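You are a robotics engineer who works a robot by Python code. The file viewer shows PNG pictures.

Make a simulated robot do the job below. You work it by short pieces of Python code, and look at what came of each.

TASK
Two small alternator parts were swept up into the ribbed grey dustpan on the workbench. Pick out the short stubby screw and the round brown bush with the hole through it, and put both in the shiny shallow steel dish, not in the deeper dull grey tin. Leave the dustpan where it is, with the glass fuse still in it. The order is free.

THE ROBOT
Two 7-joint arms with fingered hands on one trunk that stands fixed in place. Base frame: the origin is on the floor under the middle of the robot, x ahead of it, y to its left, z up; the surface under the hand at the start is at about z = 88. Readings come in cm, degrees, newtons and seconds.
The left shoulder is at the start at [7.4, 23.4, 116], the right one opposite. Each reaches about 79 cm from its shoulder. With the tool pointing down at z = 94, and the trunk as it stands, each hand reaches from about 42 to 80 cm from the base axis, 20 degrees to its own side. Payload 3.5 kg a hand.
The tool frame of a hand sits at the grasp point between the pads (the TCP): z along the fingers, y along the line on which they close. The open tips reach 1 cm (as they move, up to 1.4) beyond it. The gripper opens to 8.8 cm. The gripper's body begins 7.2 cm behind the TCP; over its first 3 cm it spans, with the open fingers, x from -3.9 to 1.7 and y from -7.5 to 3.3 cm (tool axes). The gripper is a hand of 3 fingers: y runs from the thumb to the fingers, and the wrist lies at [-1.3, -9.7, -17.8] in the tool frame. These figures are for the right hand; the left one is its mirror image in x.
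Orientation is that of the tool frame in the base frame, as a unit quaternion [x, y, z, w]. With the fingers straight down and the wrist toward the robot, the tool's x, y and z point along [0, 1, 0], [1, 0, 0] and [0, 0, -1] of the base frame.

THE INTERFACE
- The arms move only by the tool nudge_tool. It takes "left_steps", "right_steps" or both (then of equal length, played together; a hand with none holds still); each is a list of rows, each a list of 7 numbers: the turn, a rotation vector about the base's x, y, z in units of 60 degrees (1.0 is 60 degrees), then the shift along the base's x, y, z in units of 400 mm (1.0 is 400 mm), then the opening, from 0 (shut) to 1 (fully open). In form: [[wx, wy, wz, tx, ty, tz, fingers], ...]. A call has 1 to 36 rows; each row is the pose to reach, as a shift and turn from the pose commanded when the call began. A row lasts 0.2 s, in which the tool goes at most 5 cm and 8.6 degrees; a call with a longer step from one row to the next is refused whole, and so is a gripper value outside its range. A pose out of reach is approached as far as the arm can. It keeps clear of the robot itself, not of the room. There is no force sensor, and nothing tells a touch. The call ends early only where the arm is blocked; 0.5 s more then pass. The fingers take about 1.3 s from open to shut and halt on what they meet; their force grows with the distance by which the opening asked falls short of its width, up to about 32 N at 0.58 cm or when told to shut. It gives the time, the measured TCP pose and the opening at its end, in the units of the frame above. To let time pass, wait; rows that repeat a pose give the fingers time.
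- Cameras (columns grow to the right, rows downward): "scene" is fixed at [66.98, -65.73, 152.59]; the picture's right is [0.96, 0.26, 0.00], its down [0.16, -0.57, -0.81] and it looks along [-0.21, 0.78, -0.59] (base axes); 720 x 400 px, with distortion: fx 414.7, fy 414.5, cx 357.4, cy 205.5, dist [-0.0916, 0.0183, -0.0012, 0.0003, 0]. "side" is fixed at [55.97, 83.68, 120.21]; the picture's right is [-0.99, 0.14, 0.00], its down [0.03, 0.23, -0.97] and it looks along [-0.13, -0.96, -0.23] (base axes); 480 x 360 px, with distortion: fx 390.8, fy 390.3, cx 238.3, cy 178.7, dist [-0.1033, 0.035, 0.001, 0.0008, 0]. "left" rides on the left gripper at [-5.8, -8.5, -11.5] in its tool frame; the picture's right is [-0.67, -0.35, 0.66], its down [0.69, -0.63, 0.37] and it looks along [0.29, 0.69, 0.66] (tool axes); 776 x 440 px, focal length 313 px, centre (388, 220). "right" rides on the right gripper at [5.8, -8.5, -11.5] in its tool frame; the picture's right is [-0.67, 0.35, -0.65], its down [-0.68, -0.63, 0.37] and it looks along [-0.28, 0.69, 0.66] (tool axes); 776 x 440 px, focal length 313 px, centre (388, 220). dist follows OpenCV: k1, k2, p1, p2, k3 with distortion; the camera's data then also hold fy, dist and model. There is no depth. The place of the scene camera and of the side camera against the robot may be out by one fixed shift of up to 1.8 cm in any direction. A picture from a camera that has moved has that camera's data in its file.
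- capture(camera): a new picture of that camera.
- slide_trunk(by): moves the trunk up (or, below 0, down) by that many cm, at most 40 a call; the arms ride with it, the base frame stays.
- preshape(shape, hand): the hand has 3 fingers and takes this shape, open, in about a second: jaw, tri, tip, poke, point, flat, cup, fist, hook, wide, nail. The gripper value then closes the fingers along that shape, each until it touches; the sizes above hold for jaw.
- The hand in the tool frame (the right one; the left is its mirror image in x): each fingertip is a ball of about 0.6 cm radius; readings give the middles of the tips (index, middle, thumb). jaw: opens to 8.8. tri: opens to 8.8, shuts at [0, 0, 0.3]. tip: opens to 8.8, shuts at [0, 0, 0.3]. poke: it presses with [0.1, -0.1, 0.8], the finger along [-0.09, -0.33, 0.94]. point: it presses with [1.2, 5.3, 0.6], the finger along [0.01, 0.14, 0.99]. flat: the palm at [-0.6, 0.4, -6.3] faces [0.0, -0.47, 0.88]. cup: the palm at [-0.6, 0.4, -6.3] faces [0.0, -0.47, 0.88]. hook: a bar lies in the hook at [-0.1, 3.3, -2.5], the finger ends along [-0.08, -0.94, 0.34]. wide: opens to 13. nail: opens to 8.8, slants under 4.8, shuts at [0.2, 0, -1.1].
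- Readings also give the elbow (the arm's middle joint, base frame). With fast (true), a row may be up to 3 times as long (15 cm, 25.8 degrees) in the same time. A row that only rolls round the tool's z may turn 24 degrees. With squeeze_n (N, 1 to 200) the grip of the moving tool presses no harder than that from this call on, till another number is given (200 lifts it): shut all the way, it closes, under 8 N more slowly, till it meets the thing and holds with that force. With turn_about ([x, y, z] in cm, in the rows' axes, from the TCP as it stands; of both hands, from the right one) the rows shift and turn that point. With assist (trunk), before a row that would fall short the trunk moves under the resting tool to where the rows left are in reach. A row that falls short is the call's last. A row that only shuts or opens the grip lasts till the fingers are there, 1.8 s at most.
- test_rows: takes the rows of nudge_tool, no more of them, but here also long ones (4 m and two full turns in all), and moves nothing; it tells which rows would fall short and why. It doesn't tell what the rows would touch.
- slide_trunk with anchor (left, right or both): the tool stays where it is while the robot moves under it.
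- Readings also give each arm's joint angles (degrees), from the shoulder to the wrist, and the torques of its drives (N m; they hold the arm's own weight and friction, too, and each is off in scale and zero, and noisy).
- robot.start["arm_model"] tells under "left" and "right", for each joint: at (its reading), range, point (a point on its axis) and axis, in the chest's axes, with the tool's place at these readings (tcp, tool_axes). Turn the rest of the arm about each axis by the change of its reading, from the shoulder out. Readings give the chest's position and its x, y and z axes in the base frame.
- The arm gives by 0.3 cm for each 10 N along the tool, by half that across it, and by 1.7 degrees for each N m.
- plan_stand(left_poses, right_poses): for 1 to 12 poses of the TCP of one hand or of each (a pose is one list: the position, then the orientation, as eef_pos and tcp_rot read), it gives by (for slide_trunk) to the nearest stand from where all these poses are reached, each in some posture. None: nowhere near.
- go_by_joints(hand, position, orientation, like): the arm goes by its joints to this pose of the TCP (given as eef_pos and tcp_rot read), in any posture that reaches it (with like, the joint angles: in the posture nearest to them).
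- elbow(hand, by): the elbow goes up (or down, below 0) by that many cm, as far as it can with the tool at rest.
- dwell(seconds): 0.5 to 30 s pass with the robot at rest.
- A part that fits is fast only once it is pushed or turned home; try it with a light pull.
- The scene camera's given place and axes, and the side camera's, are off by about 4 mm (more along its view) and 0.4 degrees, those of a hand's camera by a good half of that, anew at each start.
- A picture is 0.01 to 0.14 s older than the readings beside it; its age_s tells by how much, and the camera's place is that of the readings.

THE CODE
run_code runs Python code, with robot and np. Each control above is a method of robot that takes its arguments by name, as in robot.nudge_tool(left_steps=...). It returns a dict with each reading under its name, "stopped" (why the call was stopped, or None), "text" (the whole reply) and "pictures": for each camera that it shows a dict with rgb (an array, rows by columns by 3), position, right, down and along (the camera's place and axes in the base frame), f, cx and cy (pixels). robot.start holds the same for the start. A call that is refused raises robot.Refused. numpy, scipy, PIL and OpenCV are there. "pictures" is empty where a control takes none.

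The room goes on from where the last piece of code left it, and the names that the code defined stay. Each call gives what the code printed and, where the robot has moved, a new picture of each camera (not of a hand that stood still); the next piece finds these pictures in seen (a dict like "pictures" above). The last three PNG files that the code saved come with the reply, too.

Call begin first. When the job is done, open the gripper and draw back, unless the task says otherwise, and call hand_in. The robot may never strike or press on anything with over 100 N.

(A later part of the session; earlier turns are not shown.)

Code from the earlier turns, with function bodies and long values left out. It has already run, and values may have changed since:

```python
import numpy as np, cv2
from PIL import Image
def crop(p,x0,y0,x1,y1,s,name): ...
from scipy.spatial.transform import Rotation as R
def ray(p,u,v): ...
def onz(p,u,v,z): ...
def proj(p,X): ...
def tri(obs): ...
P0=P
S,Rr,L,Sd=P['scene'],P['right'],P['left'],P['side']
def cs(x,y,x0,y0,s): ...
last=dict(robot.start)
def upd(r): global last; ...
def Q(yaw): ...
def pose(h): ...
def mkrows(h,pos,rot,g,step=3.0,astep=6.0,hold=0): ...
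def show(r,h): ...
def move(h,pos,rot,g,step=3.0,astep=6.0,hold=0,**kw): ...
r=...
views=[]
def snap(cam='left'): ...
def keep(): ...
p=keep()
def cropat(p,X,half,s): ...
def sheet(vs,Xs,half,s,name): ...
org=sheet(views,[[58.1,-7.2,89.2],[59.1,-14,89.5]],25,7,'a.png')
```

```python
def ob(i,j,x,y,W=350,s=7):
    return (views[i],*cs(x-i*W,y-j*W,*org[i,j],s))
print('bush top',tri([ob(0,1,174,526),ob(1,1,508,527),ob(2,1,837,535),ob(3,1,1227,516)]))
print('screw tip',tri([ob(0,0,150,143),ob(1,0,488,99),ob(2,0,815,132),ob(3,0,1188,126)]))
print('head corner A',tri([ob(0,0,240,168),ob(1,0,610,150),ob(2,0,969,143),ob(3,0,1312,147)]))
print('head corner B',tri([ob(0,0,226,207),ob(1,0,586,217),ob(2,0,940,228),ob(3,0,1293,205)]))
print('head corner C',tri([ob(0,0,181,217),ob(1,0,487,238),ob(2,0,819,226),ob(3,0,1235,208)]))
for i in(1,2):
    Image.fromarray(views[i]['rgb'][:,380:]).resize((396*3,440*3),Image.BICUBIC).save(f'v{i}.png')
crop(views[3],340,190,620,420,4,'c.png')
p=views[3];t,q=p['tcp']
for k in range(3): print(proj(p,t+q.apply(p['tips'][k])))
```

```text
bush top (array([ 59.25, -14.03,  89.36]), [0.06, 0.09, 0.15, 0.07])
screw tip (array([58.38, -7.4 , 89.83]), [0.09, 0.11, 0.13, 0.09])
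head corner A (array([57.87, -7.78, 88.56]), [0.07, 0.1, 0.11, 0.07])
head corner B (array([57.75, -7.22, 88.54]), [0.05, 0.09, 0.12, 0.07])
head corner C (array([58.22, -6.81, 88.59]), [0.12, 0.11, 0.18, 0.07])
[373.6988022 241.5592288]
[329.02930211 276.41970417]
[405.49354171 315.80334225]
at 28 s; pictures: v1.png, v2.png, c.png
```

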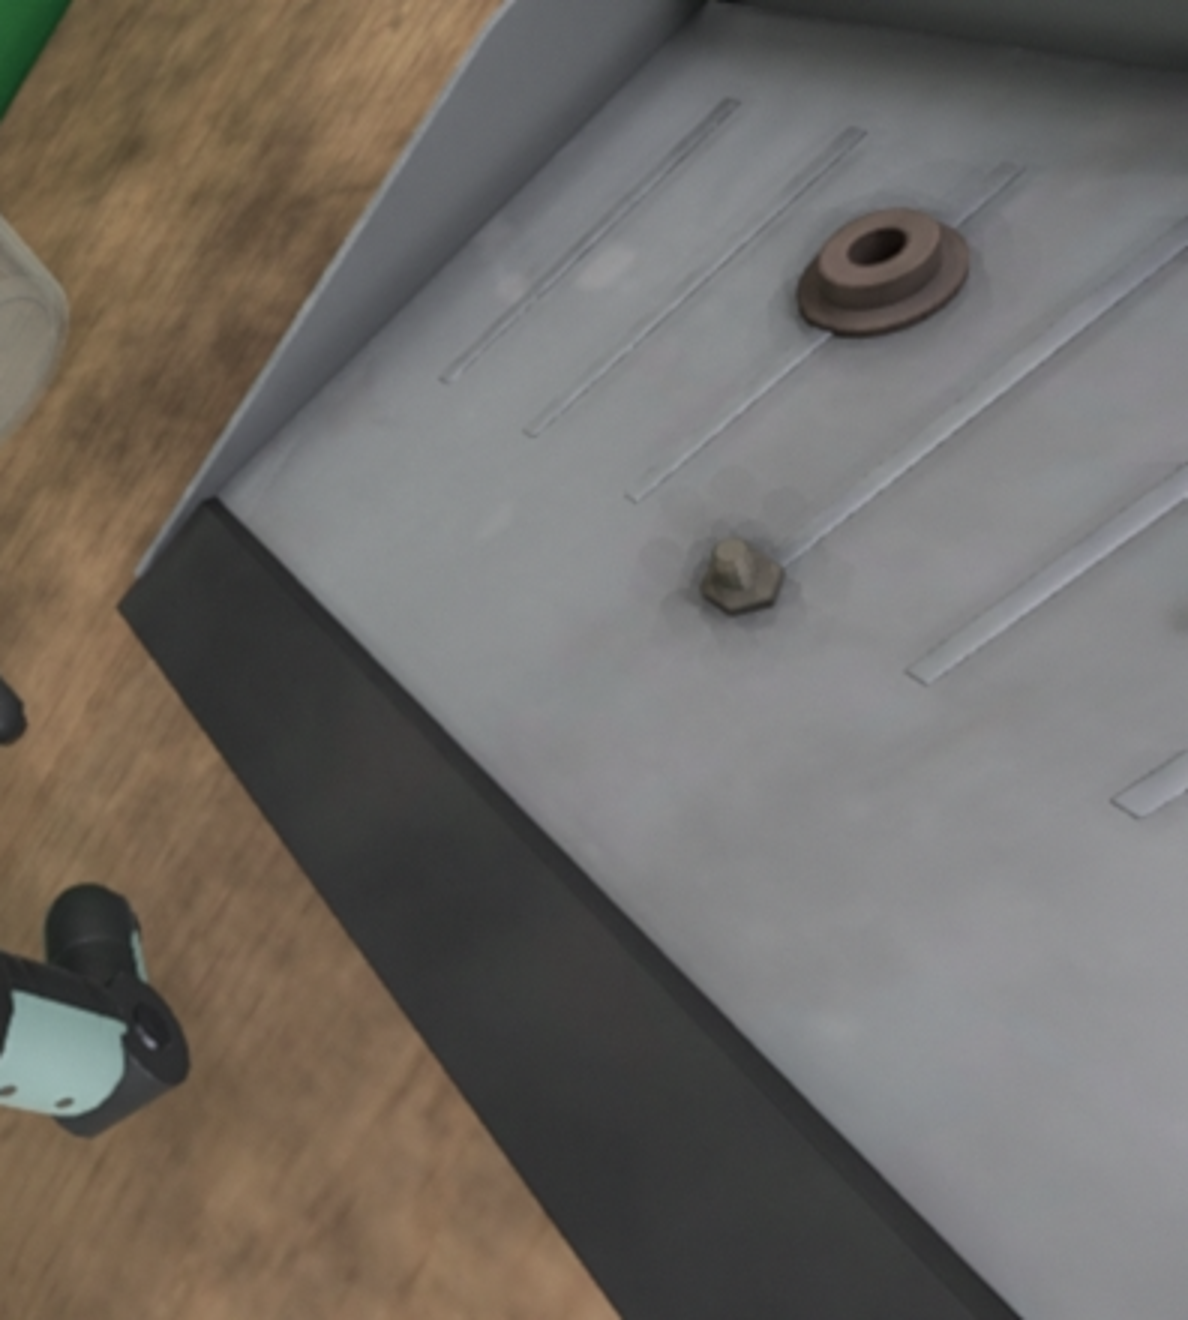

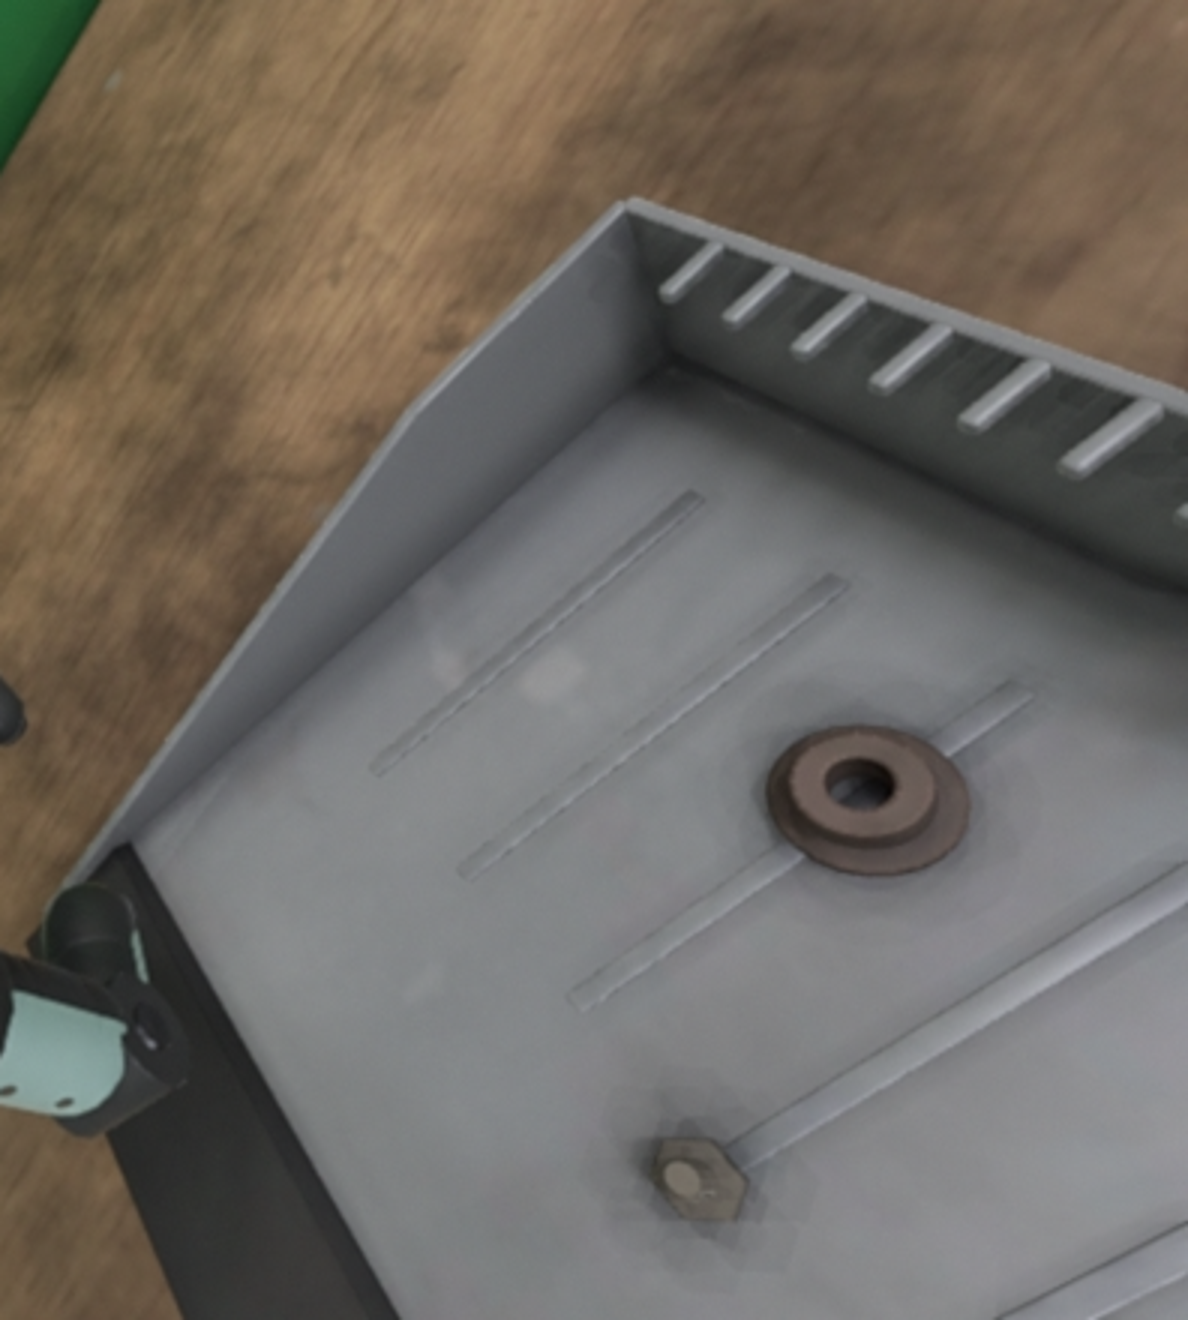

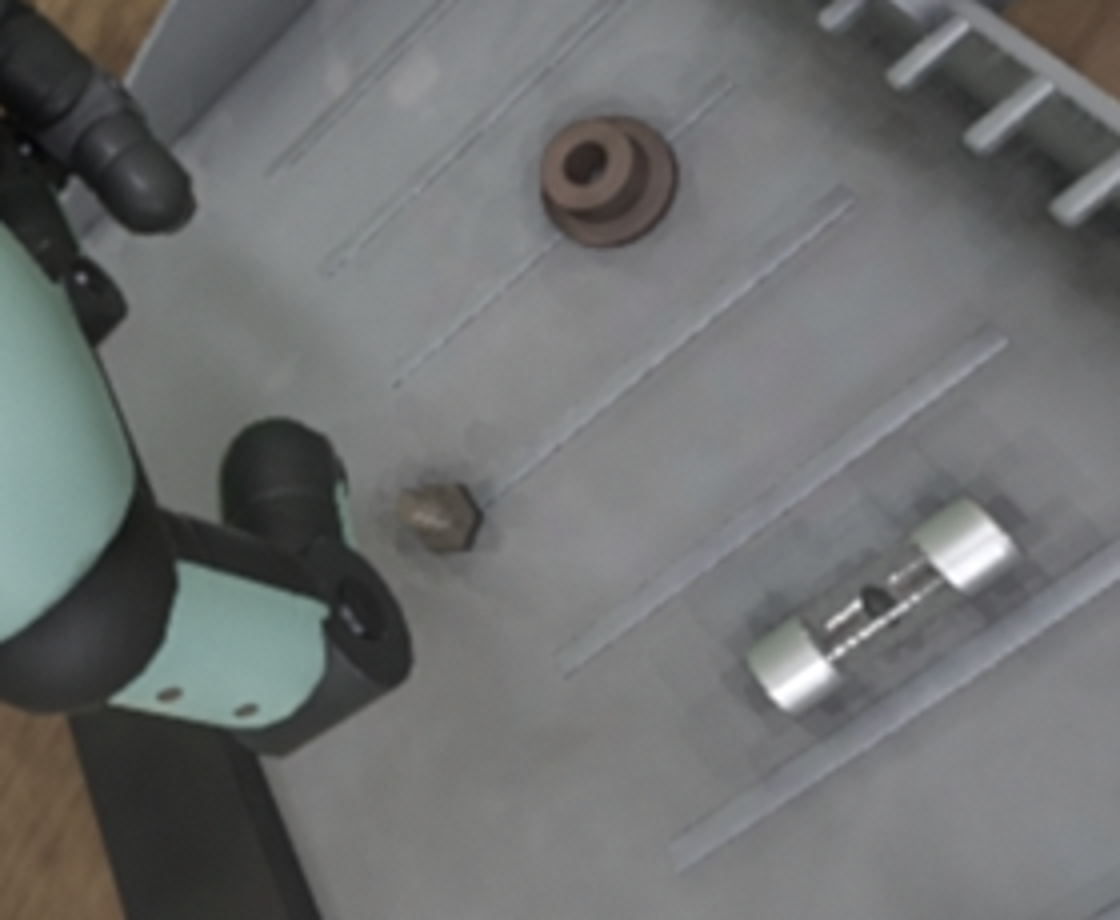

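```python
for tgt,yw in (([62,-4,98],15),([62,-12,98],-65)):
    t=robot.test_rows(left_steps=mkrows('left',tgt,Q(yw),0.38))['text'];print(t)
    if 'every row' in t:
        move('left',tgt,Q(yw),0.38,hold=1);keep()
print(last['left_joint angles'],last['left_elbow'])
org2=sheet(views[4:],[[58.3,-7.4,89.0],[59.25,-14,89.3]],25,7,'a.png');print(org2)
```

```text
every row is in reach
left fingertips at the last pose, as now bent (base frame): [[64.3, -3.4, 99.0], [61.7, -3.2, 102.0], [60.0, -4.5, 99.1]]
left pos [62.18 -3.81 98.07] yaw 15.1 z [ 0.008  0.001 -1.   ] w 3.2 tips [[-0.18, 2.18, -1.05], [0.69, -0.4, -4.0], [-0.12, -2.29, -1.15]] stopped None
every row is in reach
left fingertips at the last pose, as now bent (base frame): [[62.8, -14.1, 98.9], [62.5, -11.5, 101.9], [60.9, -10.0, 99.1]]
left pos [ 62.02 -12.01  97.97] yaw -65.0 z [-0.001  0.004 -1.   ] w 3.2 tips [[-0.18, 2.18, -1.05], [0.69, -0.4, -4.0], [-0.12, -2.29, -1.15]] stopped None
[106.4, 16.5, -43.6, 55.2, 103.6, -92.1, 19.2] [41.76, 17.95, 105.82]
{(0, 0): (543, 329), (0, 1): (672, 265), (1, 0): (538, 356), (1, 1): (490, 244)}
at 33 s; pictures: scene, left, side, a.png
```

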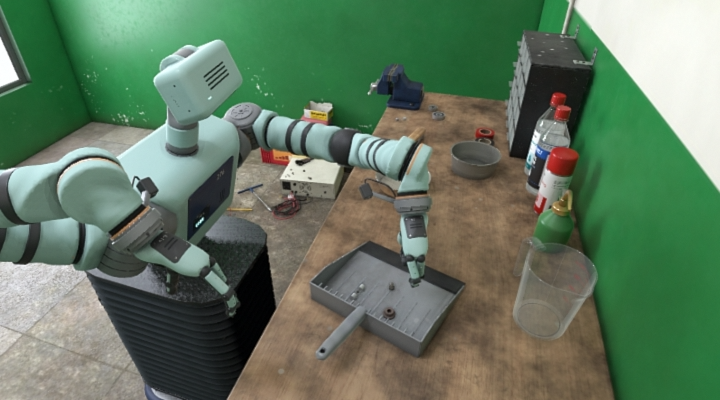

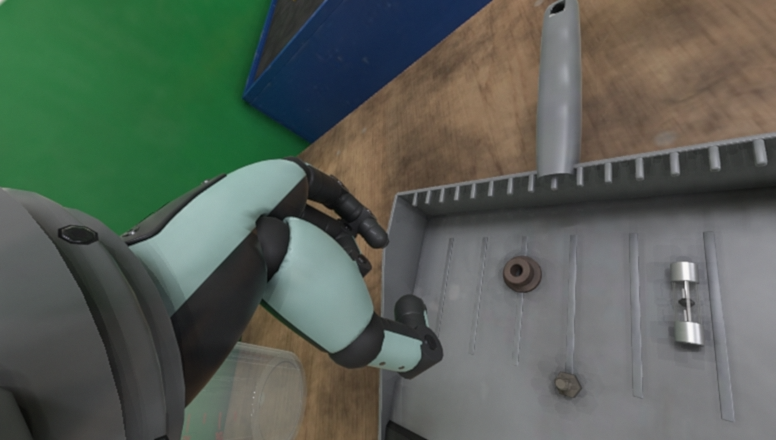

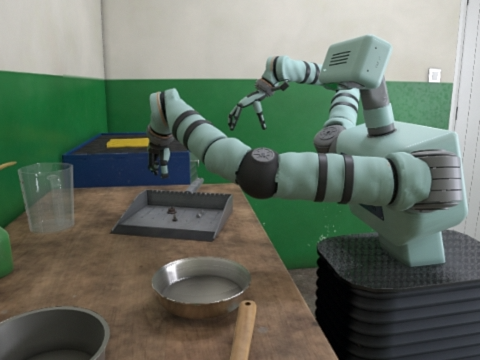

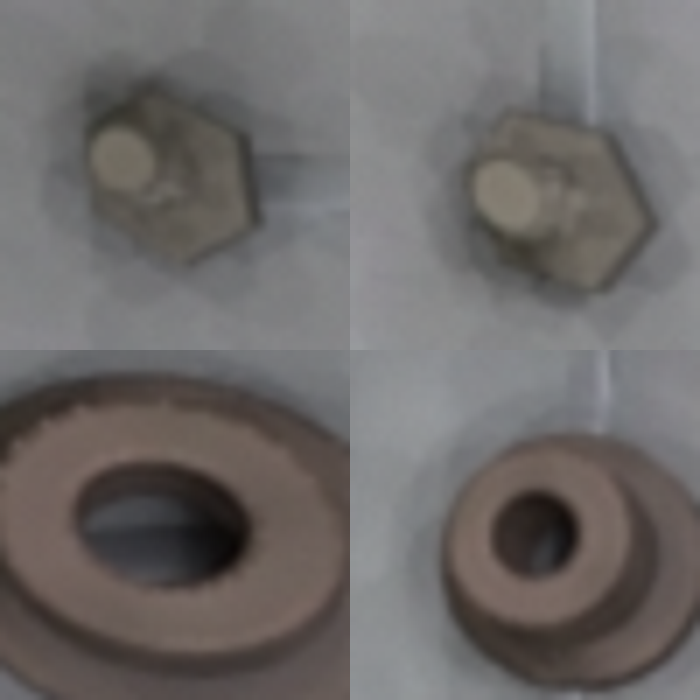

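```python
from scipy.optimize import least_squares
def o1(i,j,x,y): return (i,*cs(x-i*350,y-j*350,*org[i,j],7))
def o2(i,j,x,y): return (i+4,*cs(x-i*350,y-j*350,*org2[i,j],7))
def o3(i,x,y): return (i,*cs(x,y,380,0,3))
def o4(x,y): return (3,*cs(x,y,340,190,4))
F={'bush':[o1(0,1,174,526),o1(1,1,508,527),o1(2,1,837,535),o1(3,1,1227,516),o2(0,1,163,526),o2(1,1,535,534)],
 'tip':[o1(0,0,150,143),o1(1,0,488,99),o1(2,0,815,132),o1(3,0,1188,126),o2(0,0,124,158),o2(1,0,504,194)],
 'A':[o1(0,0,240,168),o1(1,0,610,150),o1(2,0,969,143),o1(3,0,1312,147),o2(0,0,251,224),o2(1,0,603,134)],
 'B':[o1(0,0,226,207),o1(1,0,586,217),o1(2,0,940,228),o1(3,0,1293,205),o2(0,0,183,263),o2(1,0,650,221)],
 'C':[o1(0,0,181,217),o1(1,0,487,238),o1(2,0,819,226),o1(3,0,1235,208),o2(1,0,598,289)],
 'rib1':[o3(1,633,498),o3(2,576,1002),o4(396,386),(5,516.5,365)],
 'rib2':[o3(1,1015,168),o3(2,1024,686),o4(727,83)],
 'rib3':[o3(1,917,677),o4(562,668),(5,638,397)],
 'rib4':[o3(1,731,101),o3(2,695,495),(5,452,238)],
}
names=list(F)
def corr(p,c,dv=None):
    M=np.array([p['right'],p['down'],p['along']]).T
    q=dict(p);q['position']=p['position']+M@c[:3]
    M2=M@R.from_rotvec(c[3:6],degrees=True).as_matrix()
    if dv is not None:
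        q['position']=q['position']+dv[:3];M2=R.from_rotvec(dv[3:],degrees=True).as_matrix()@M2
    q['right'],q['down'],q['along']=M2.T
    return q
def res(x,usetips):
    c=x[:6];dv=x[6:6+36].reshape(6,6);X=x[42:].reshape(-1,3)
    V=[corr(views[i],c,dv[i]) for i in range(6)]
    r=[c[:3]/0.25,c[3:]/0.25,(dv[:,:3]/0.04).ravel(),(dv[:,3:]/0.1).ravel()]
    for k,n in enumerate(names):
        for i,u,v in F[n]: r.append((proj(V[i],X[k])-[u,v])/0.6)
    if usetips:
        p=corr(views[3],c);t,q=views[3]['tcp']
        r.append((proj(p,t+q.apply(views[3]['tips'][0]))-[377.1,237.1])/2)
        r.append((proj(p,t+q.apply(views[3]['tips'][2]))-[409.6,309.1])/2)
    return np.concatenate(r)
x0=np.concatenate([np.zeros(42)]+[tri([(views[i],u,v) for i,u,v in F[n]])[0] for n in names])
for ut in(0,1):
    s=least_squares(res,x0,args=(ut,));CAL=s.x[:6];print('cal',CAL.round(2),'cost',s.cost,len(s.fun))
    XX=dict(zip(names,s.x[42:].reshape(-1,3)))
    for n in names: print(n,XX[n].round(2))
    p=corr(views[3],CAL);t,q=views[3]['tcp']
    print([proj(p,t+q.apply(views[3]['tips'][k])).round(1) for k in(0,2)])
p=corr(views[2],CAL,s.x[6:42].reshape(6,6)[2])
for nm,pts,z in(('body',[(790,783),(935,795),(860,731),(866,838)],XX['bush'][2]),('flange',[(767,793),(970,805),(860,726),(875,874)],XX['rib1'][2]+.2)):
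    print(nm,[round(np.linalg.norm(onz(p,*cs(x,y,380,0,3),z)[:2]-XX['bush'][:2]),2) for x,y in pts])
print('shank',[round(np.linalg.norm(onz(p,*o1(2,0,x,y)[1:],XX['tip'][2])-XX['tip']),2) for x,y in[(773,125),(857,140),(808,90),(825,174)]])
```

```text
cal [-0.02  0.09 -0.04 -0.07 -0.33  0.01] cost 22.67980806965669 126
bush [ 59.27 -13.8   89.47]
tip [58.38 -7.21 90.  ]
A [57.88 -7.59 88.72]
B [57.76 -7.01 88.7 ]
C [58.24 -6.58 88.74]
rib1 [61.1  -8.42 88.25]
rib2 [ 58.42 -16.34  88.4 ]
rib3 [55.43 -6.49 88.39]
rib4 [ 64.08 -18.22  88.42]
[array([376. , 239.4]), array([407.8, 313. ])]
cal [-0.06  0.17 -0.07 -0.03 -0.35 -0.1 ] cost 24.18312002331268 130
bush [ 59.26 -13.75  89.52]
tip [58.36 -7.15 90.02]
A [57.87 -7.53 88.75]
B [57.75 -6.95 88.72]
C [58.23 -6.53 88.77]
rib1 [61.09 -8.37 88.29]
rib2 [ 58.41 -16.28  88.45]
rib3 [55.42 -6.44 88.42]
rib4 [ 64.07 -18.15  88.49]
[array([376.9, 238. ]), array([408.7, 311.1])]
body [np.float64(0.86), np.float64(0.84), np.float64(0.82), np.float64(0.89)]
flange [np.float64(1.26), np.float64(1.2), np.float64(1.25), np.float64(1.22)]
shank [np.float64(0.22), np.float64(0.22), np.float64(0.23), np.float64(0.24)]
at 33 s; pictures: none, as the robot has not moved
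```

```python
CAL=np.array([-0.05,0.15,-0.06,-0.04,-0.345,-0.07])
BUSH=np.array([59.26,-13.77,89.5]);SCR=np.array([58.37,-7.17,90.0])
def tipsw():
    t,q=pose('left');T=np.array(last['left_fingertips']);return t+q.apply(T[0]),t+q.apply(T[2])
def mid(): a,b=tipsw();return (a+b)/2
OFF=np.array([-0.15,-0.05,-1.1])
def gomid(X,yaw,g,**kw):
    r=move('left',np.array(X)-Q(yaw).apply(OFF),Q(yaw),g,**kw);print('  mid',mid().round(2));return r
def look(marks=(),name='a.png',box=(330,200,480,350),s=7):
    p=corr(snap(),CAL);x0,y0,x1,y1=box
    im=np.array(Image.fromarray(p['rgb'][y0:y1,x0:x1]).resize(((x1-x0)*s,(y1-y0)*s),Image.BICUBIC))
    a,b=tipsw()
    for X,c in [(a,(0,255,0)),(b,(0,255,0)),((a+b)/2,(255,255,0))]+[(m,(255,0,0)) for m in marks]:
        u,v=proj(p,X);cv2.circle(im,(int((u-x0+.5)*s),int((v-y0+.5)*s)),4,c,-1)
    Image.fromarray(im).save(name);return p
gomid([59.26,-13.77,97],-19,0.40)
gomid([59.26,-13.77,91.2],-19,0.40,step=1.5,hold=1)
p=look([BUSH])
```

```text
left pos [ 59.31 -13.63  95.99] yaw -18.8 z [ 0.003  0.002 -1.   ] w 3.38 tips [[-0.09, 2.31, -1.02], [0.69, -0.4, -4.0], [-0.09, -2.38, -1.16]] stopped None
  mid [ 59.24 -13.71  97.08]
left pos [ 59.31 -13.59  89.9 ] yaw -19.0 z [-0.01  0.   -1.  ] w 3.38 tips [[-0.09, 2.31, -1.02], [0.69, -0.4, -4.0], [-0.09, -2.38, -1.16]] stopped None
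  mid [ 59.26 -13.66  90.99]
at 36 s; pictures: scene, left, side, a.png
```

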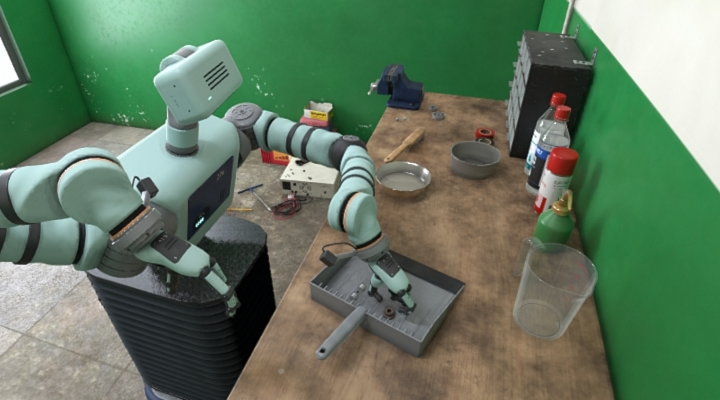

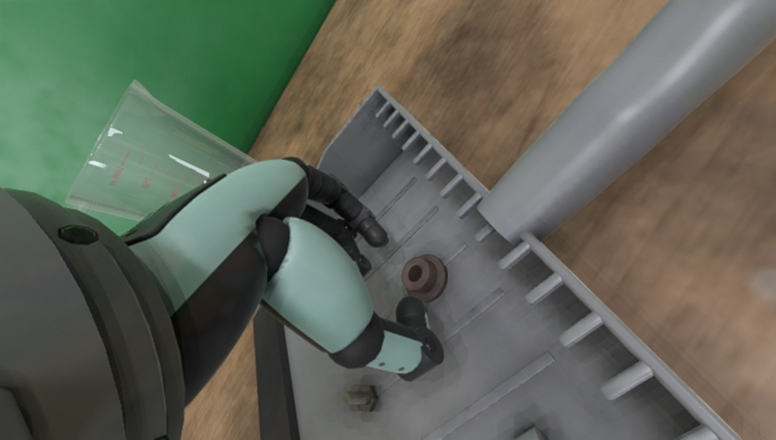

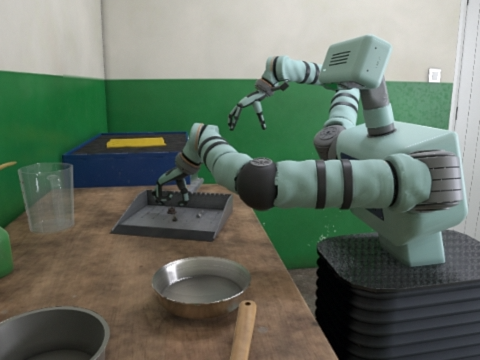

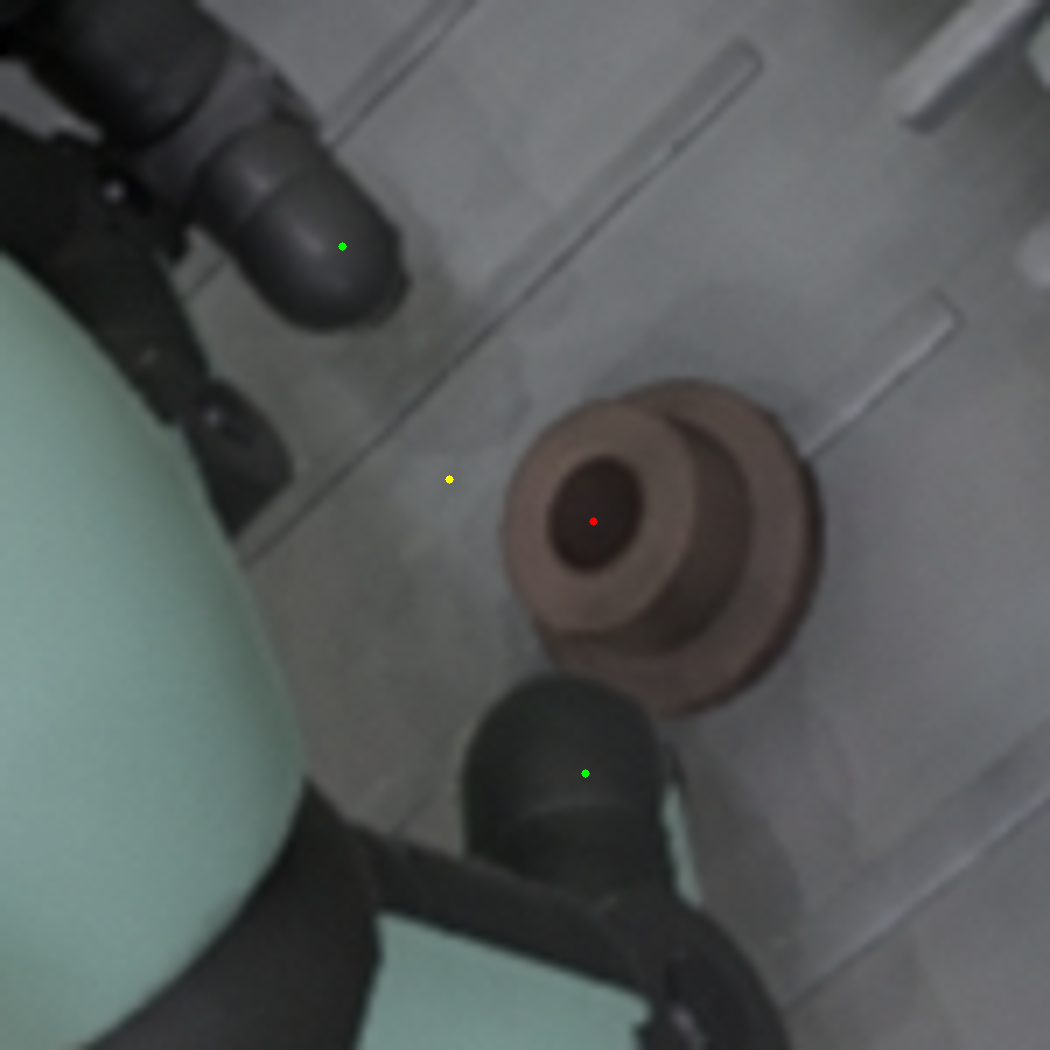

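```python
def rel(d,g,n=1,hold=0,**kw):
    d=np.array(d,float)
    rows=[[0,0,0]+[float(v) for v in d*i/n/40]+[g] for i in range(1,n+1)]
    rows+=[rows[-1]]*hold
    r=upd(robot.nudge_tool(left_steps=rows,**kw));show(r,'left');print('  mid',mid().round(2),'torq',last['left_joint torques']);return r
rel([0,-0.05,-1.2],0.40,n=3,hold=1)
rel([0,0,-0.6],0.40,n=3,hold=1)
p=look([BUSH,BUSH-[0,0,0.3]])
print(onz(p,*cs(595,514,330,200,7),89.5))
```

```text
left pos [ 59.3  -13.62  88.76] yaw -19.0 z [-0.01  0.   -1.  ] w 3.38 tips [[-0.09, 2.31, -1.02], [0.69, -0.4, -4.0], [-0.09, -2.38, -1.16]] stopped None
  mid [ 59.25 -13.69  89.85] torq [13.54, 2.74, 5.18, 0.37, -0.23, 0.06, 0.03]
left pos [ 59.35 -13.66  88.34] yaw -19.0 z [-0.006  0.001 -1.   ] w 3.38 tips [[-0.09, 2.31, -1.02], [0.69, -0.4, -4.0], [-0.09, -2.38, -1.16]] stopped None
  mid [ 59.29 -13.73  89.43] torq [13.54, 3.18, 5.12, 0.38, -0.21, 0.05, 0.04]
[ 57.81548046 -14.31080771  89.5       ]
at 38 s; pictures: scene, left, side, a.png
```

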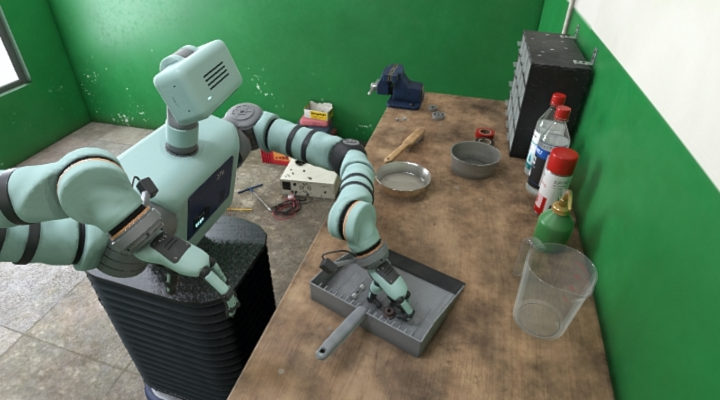

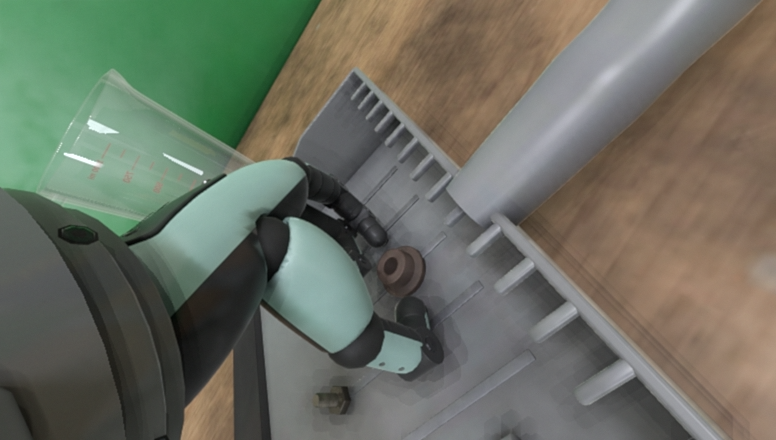

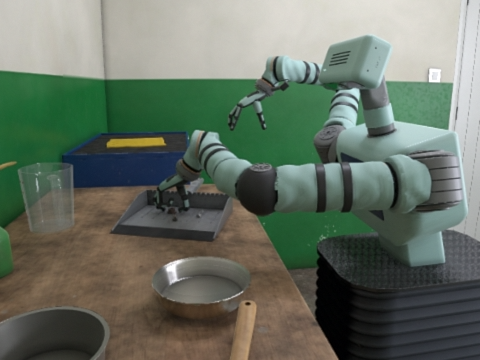

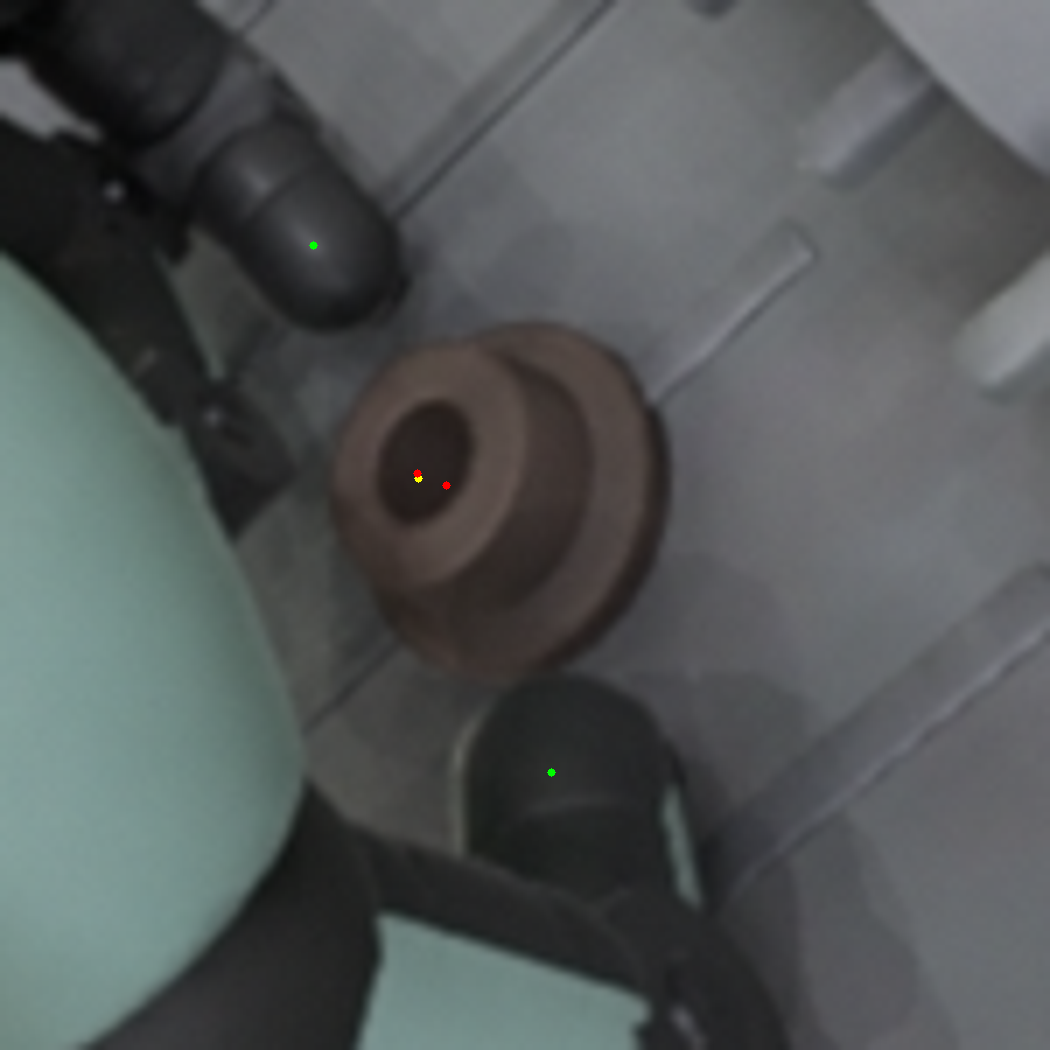

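```python
rel([0,0,-0.25],0.40,n=1,hold=1)
rel([0,0,0],0.0,n=1,hold=2,squeeze_n=5)
p=look([BUSH])
```

```text
left pos [ 59.35 -13.77  87.91] yaw -19.0 z [-0.007 -0.    -1.   ] w 3.41 tips [[-0.09, 2.31, -1.02], [0.69, -0.4, -4.0], [-0.09, -2.38, -1.16]] stopped None
  mid [ 59.3  -13.84  89.  ] torq [12.97, 2.89, 4.74, 0.44, -0.11, 0.05, 0.03]
left pos [ 59.33 -13.79  87.94] yaw -19.0 z [-0.007 -0.    -1.   ] w 1.59 tips [[-0.18, 1.32, -1.07], [0.66, -0.31, -4.52], [-0.21, -1.69, -1.11]] stopped None
  mid [ 59.1  -13.91  89.03] torq [12.81, 2.84, 4.66, 0.14, -0.12, -0.07, 0.01]
at 41 s; pictures: scene, left, side, a.png
```

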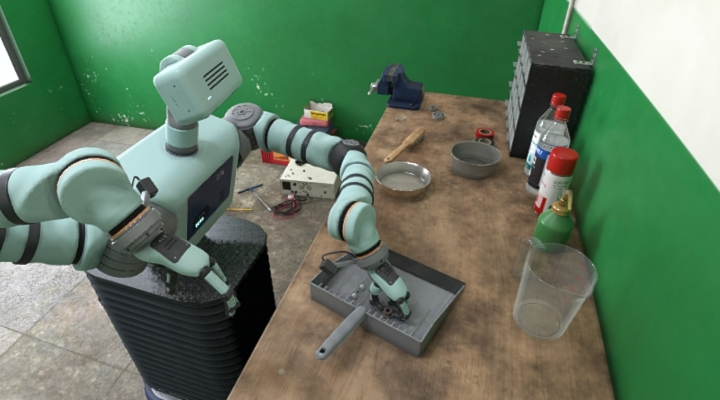

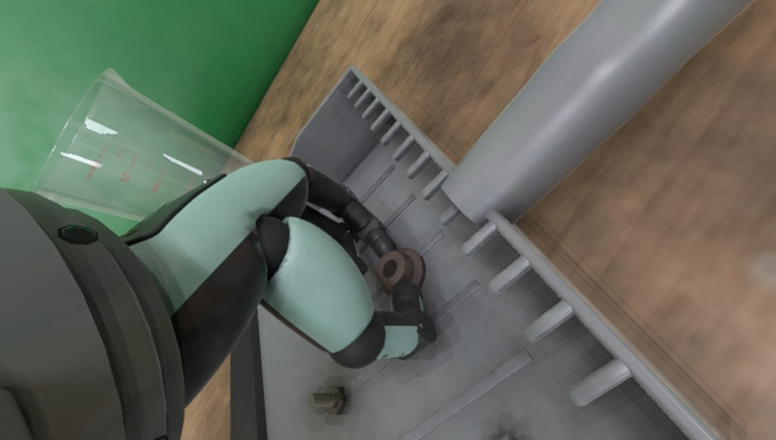

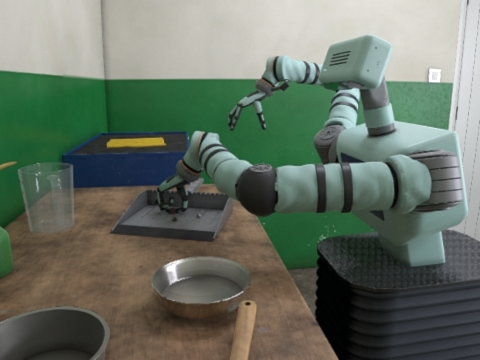

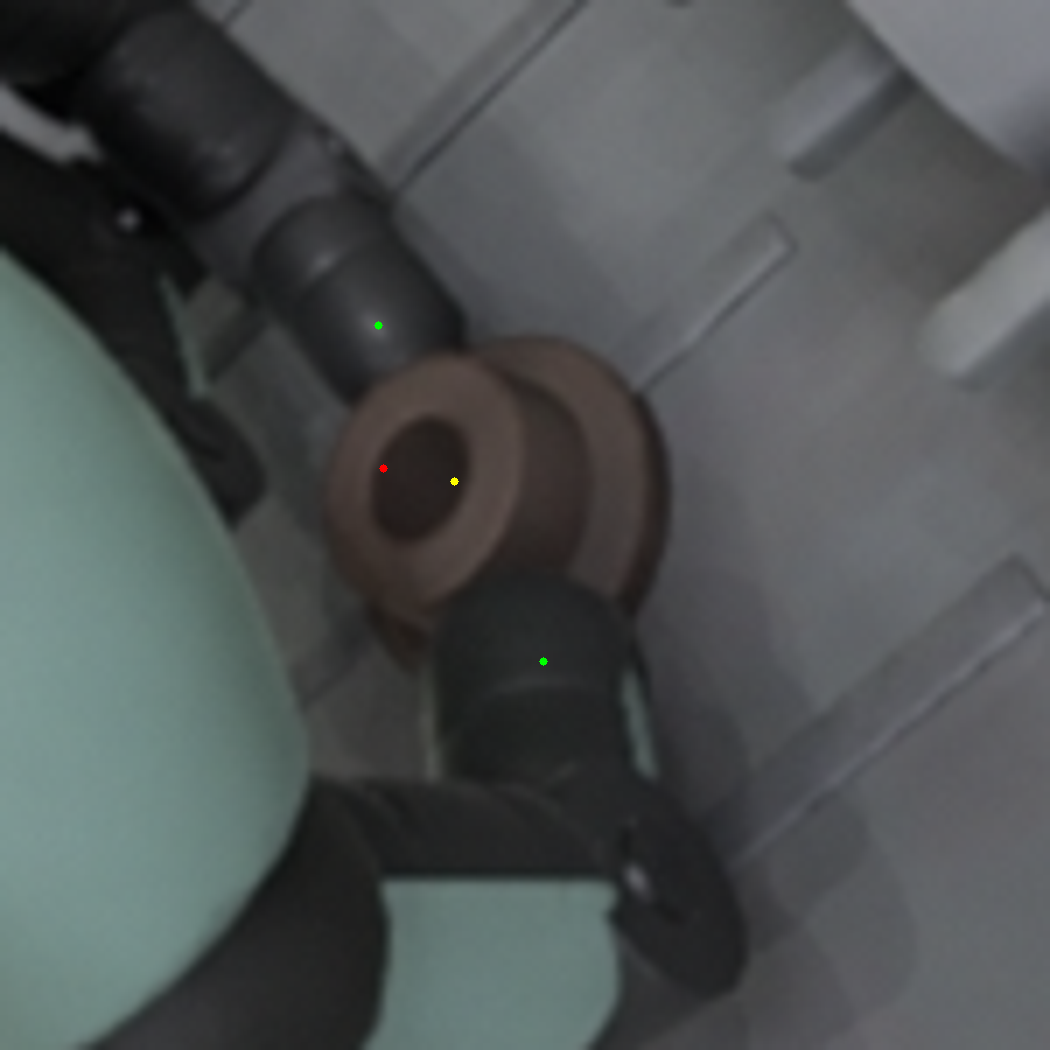

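```python
rel([0,0,2.4],0.0,n=4,hold=2)
p=look([BUSH])
```

```text
left pos [ 59.43 -13.82  90.38] yaw -19.0 z [-0.01  0.   -1.  ] w 1.45 tips [[-0.18, 1.32, -1.07], [0.73, -0.31, -4.63], [-0.21, -1.62, -1.09]] stopped None
  mid [ 59.24 -13.96  91.46] torq [13.3, 2.73, 5.16, 0.32, -0.28, 0.05, 0.03]
at 42 s; pictures: scene, left, side, a.png
```

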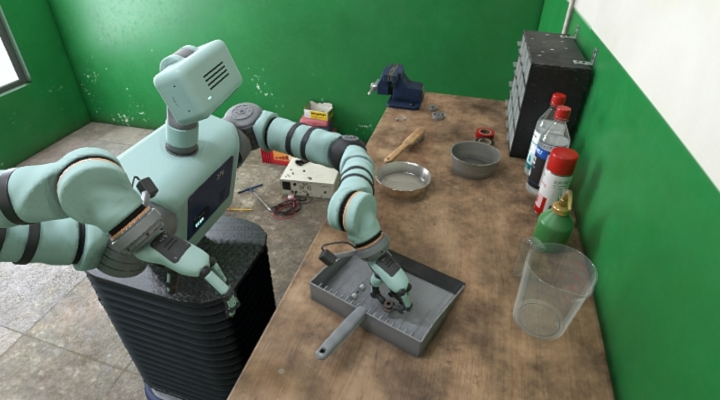

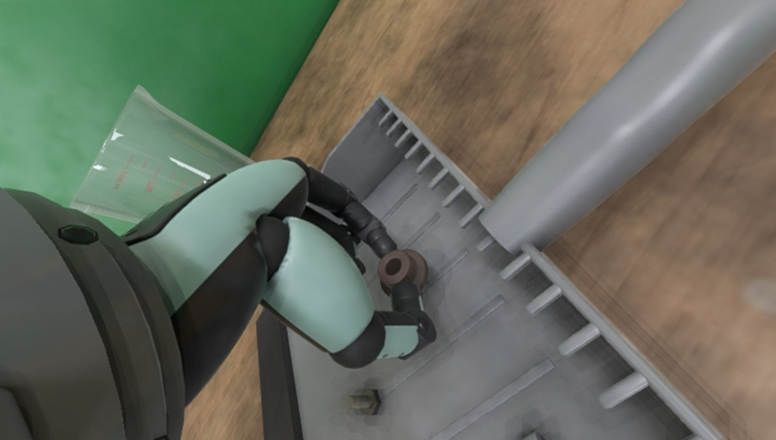

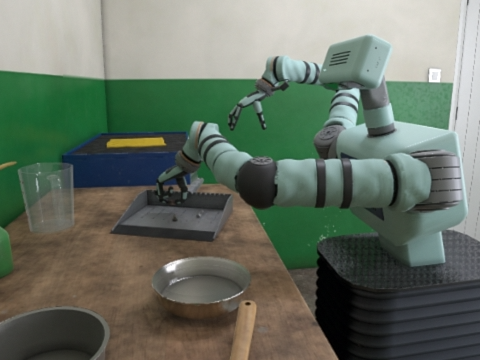

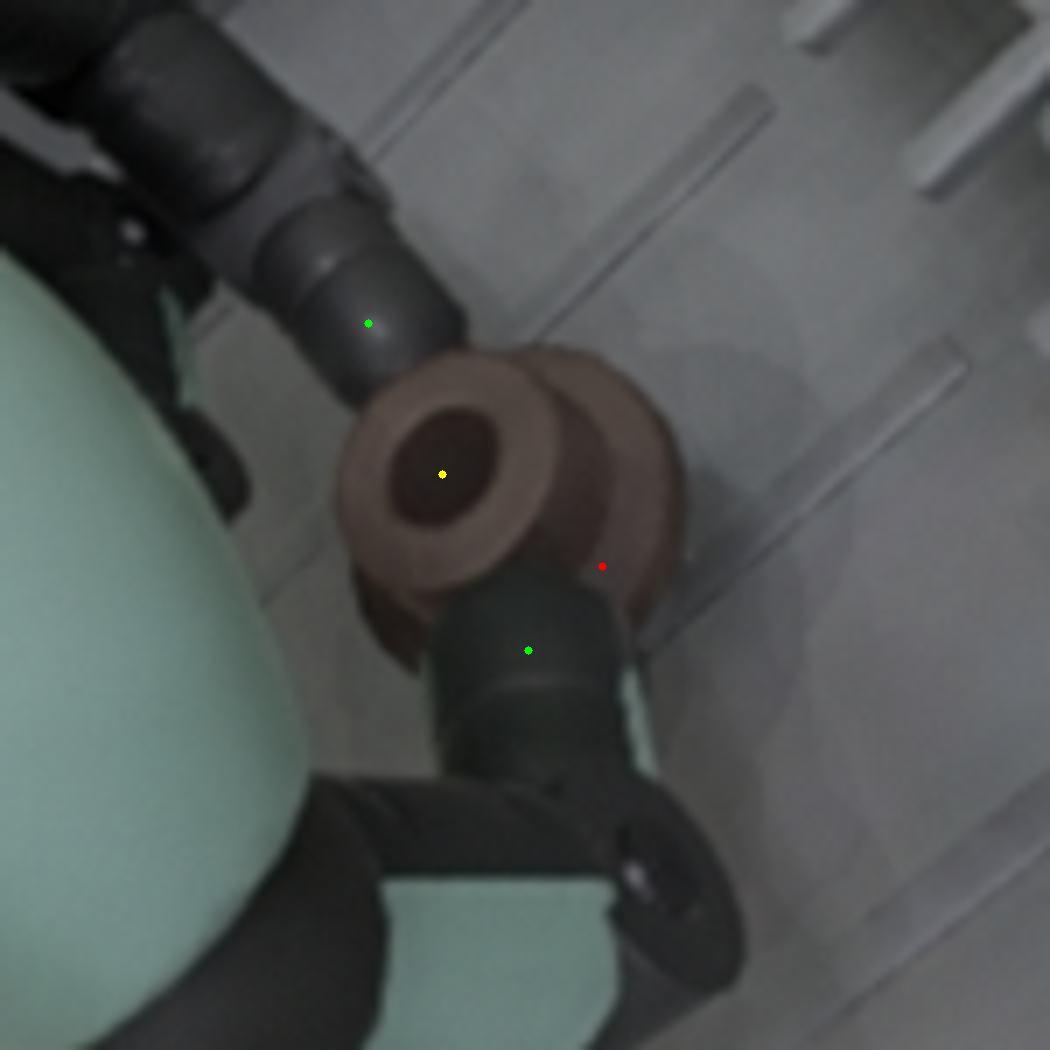

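```python
r=upd(robot.dwell(seconds=1.5));show(r,'left')
p=look([])
Lc=corr(P0['left'],CAL)
rimL=[cs(x,y,380,210,5) for x,y in[(410,141),(260,205),(152,380),(141,480),(420,720),(560,645),(652,440),(620,275),(520,172)]]
rimS=[cs(x,y,360,120,6) for x,y in[(93,335),(150,272),(240,249),(340,264),(425,350),(380,405),(280,427),(170,405)]]
rimD=[cs(x,y,100,170,6) for x,y in[(312,685),(400,570),(610,521),(820,565),(902,655),(800,762),(600,800),(420,778)]]
def f(x):
    r=[]
    for p_,pts,w in((Lc,rimL,3),(S,rimS,1),(Sd,rimD,.5)):
        r+=[w*(np.linalg.norm(onz(p_,u,v,x[2])[:2]-x[:2])-x[3]) for u,v in pts]
    return r
s=least_squares(f,[53.7,29.8,91.7,7]);print(s.x.round(2),np.round(s.fun,2))
```

```text
left pos [ 59.43 -13.81  90.36] yaw -19.0 z [-0.008  0.001 -1.   ] w 1.45 tips [[-0.18, 1.32, -1.07], [0.73, -0.31, -4.63], [-0.21, -1.62, -1.09]] stopped None
[53.51 30.26 92.33  7.42] [ 0.18 -0.49 -0.2   0.3   0.04  0.05  0.04  0.03 -0.11 -0.01 -0.35  0.19
  0.3   0.26  0.25  0.17 -0.17  0.27  0.38  0.27 -0.3  -0.38 -0.35 -0.24
  0.03]
at 44 s; pictures: scene, side, a.png
```

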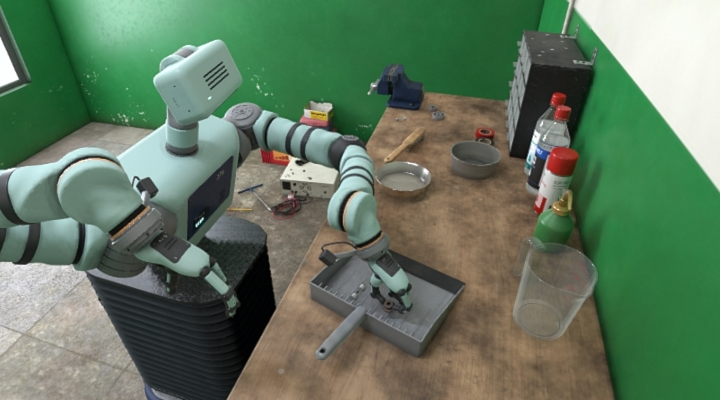

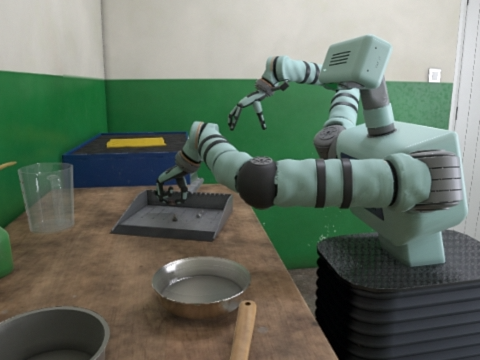

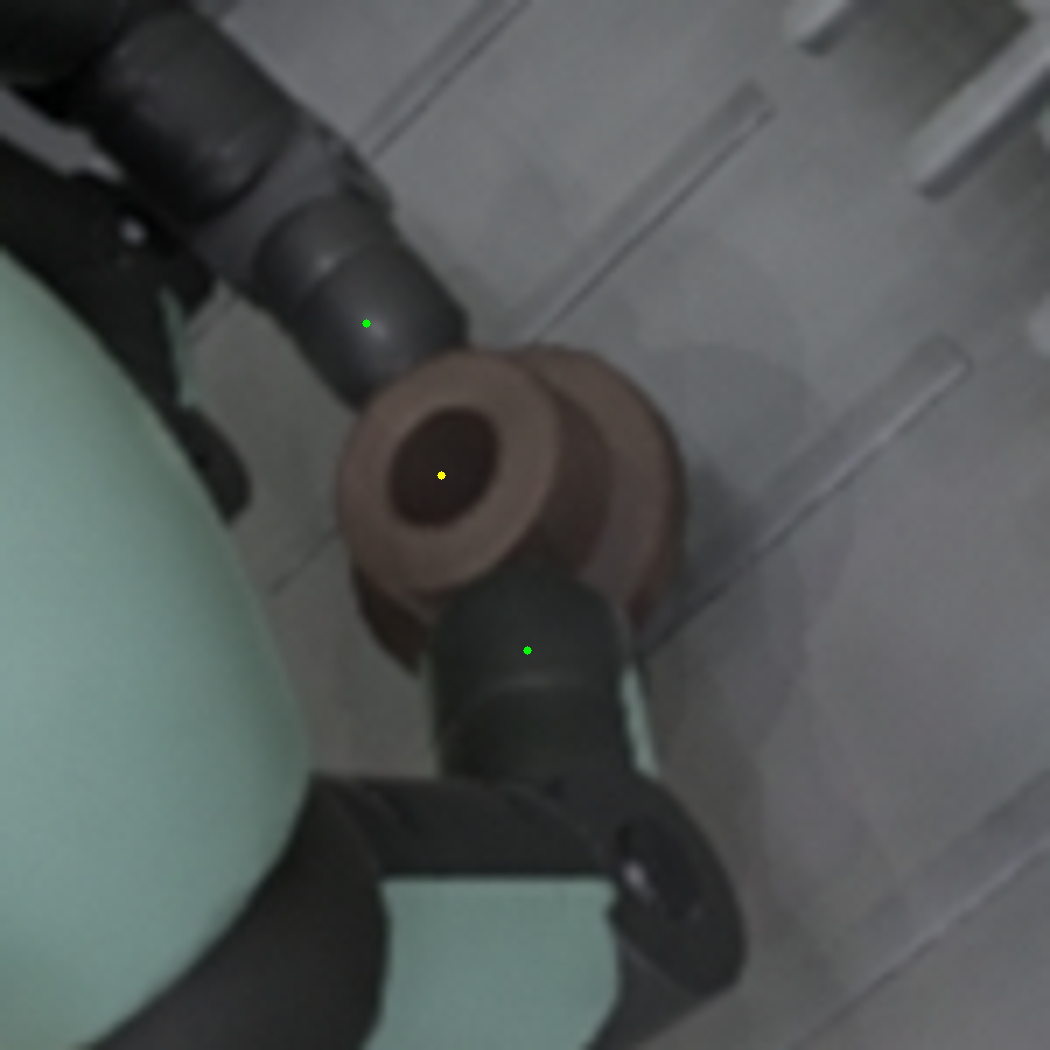

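```python
gomid([59.0,-12,96],-19,0.0,step=1.0)
print(robot.test_rows(left_steps=mkrows('left',[53.6,30.3,88.2],Q(0),0))['text'])
gomid([55,22,96],-5,0.0,step=1.8,hold=1)
pd1=corr(snap(),CAL);Image.fromarray(pd1['rgb']).resize((1552,880),Image.BICUBIC).save('a.png')
gomid([53.5,31.5,95.5],0,0.0,step=1.5,hold=1)
pd2=corr(snap(),CAL);Image.fromarray(pd2['rgb']).resize((1552,880),Image.BICUBIC).save('b.png')
print(last['left_joint angles'],last['left_elbow'])
```

```text
left pos [ 59.15 -11.75  94.96] yaw -19.0 z [ 0.001 -0.009 -1.   ] w 1.45 tips [[-0.18, 1.32, -1.07], [0.73, -0.31, -4.63], [-0.21, -1.62, -1.09]] stopped None
  mid [ 58.94 -11.88  96.04]
every row is in reach
left fingertips at the last pose, as now bent (base frame): [[54.8, 30.1, 89.1], [53.2, 31.0, 92.8], [51.9, 30.1, 89.2]]
left pos [55.   22.04 94.83] yaw -5.4 z [ 0.004  0.004 -1.   ] w 0.0 tips [[-0.29, 0.3, -1.01], [0.68, -0.24, -4.75], [-0.13, -0.62, -1.22]] stopped None
  mid [54.82 21.84 95.94]
left pos [53.61 31.91 94.29] yaw -0.2 z [-0.006 -0.003 -1.   ] w 0.0 tips [[-0.29, 0.3, -1.01], [0.68, -0.24, -4.75], [-0.13, -0.62, -1.22]] stopped None
  mid [53.46 31.7  95.41]
[73.1, 95.6, -42.4, 119.3, 100.7, -82.2, 73.0] [21.93, 51.57, 109.22]
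at 52 s; pictures: scene, left, side, a.png, b.png
```

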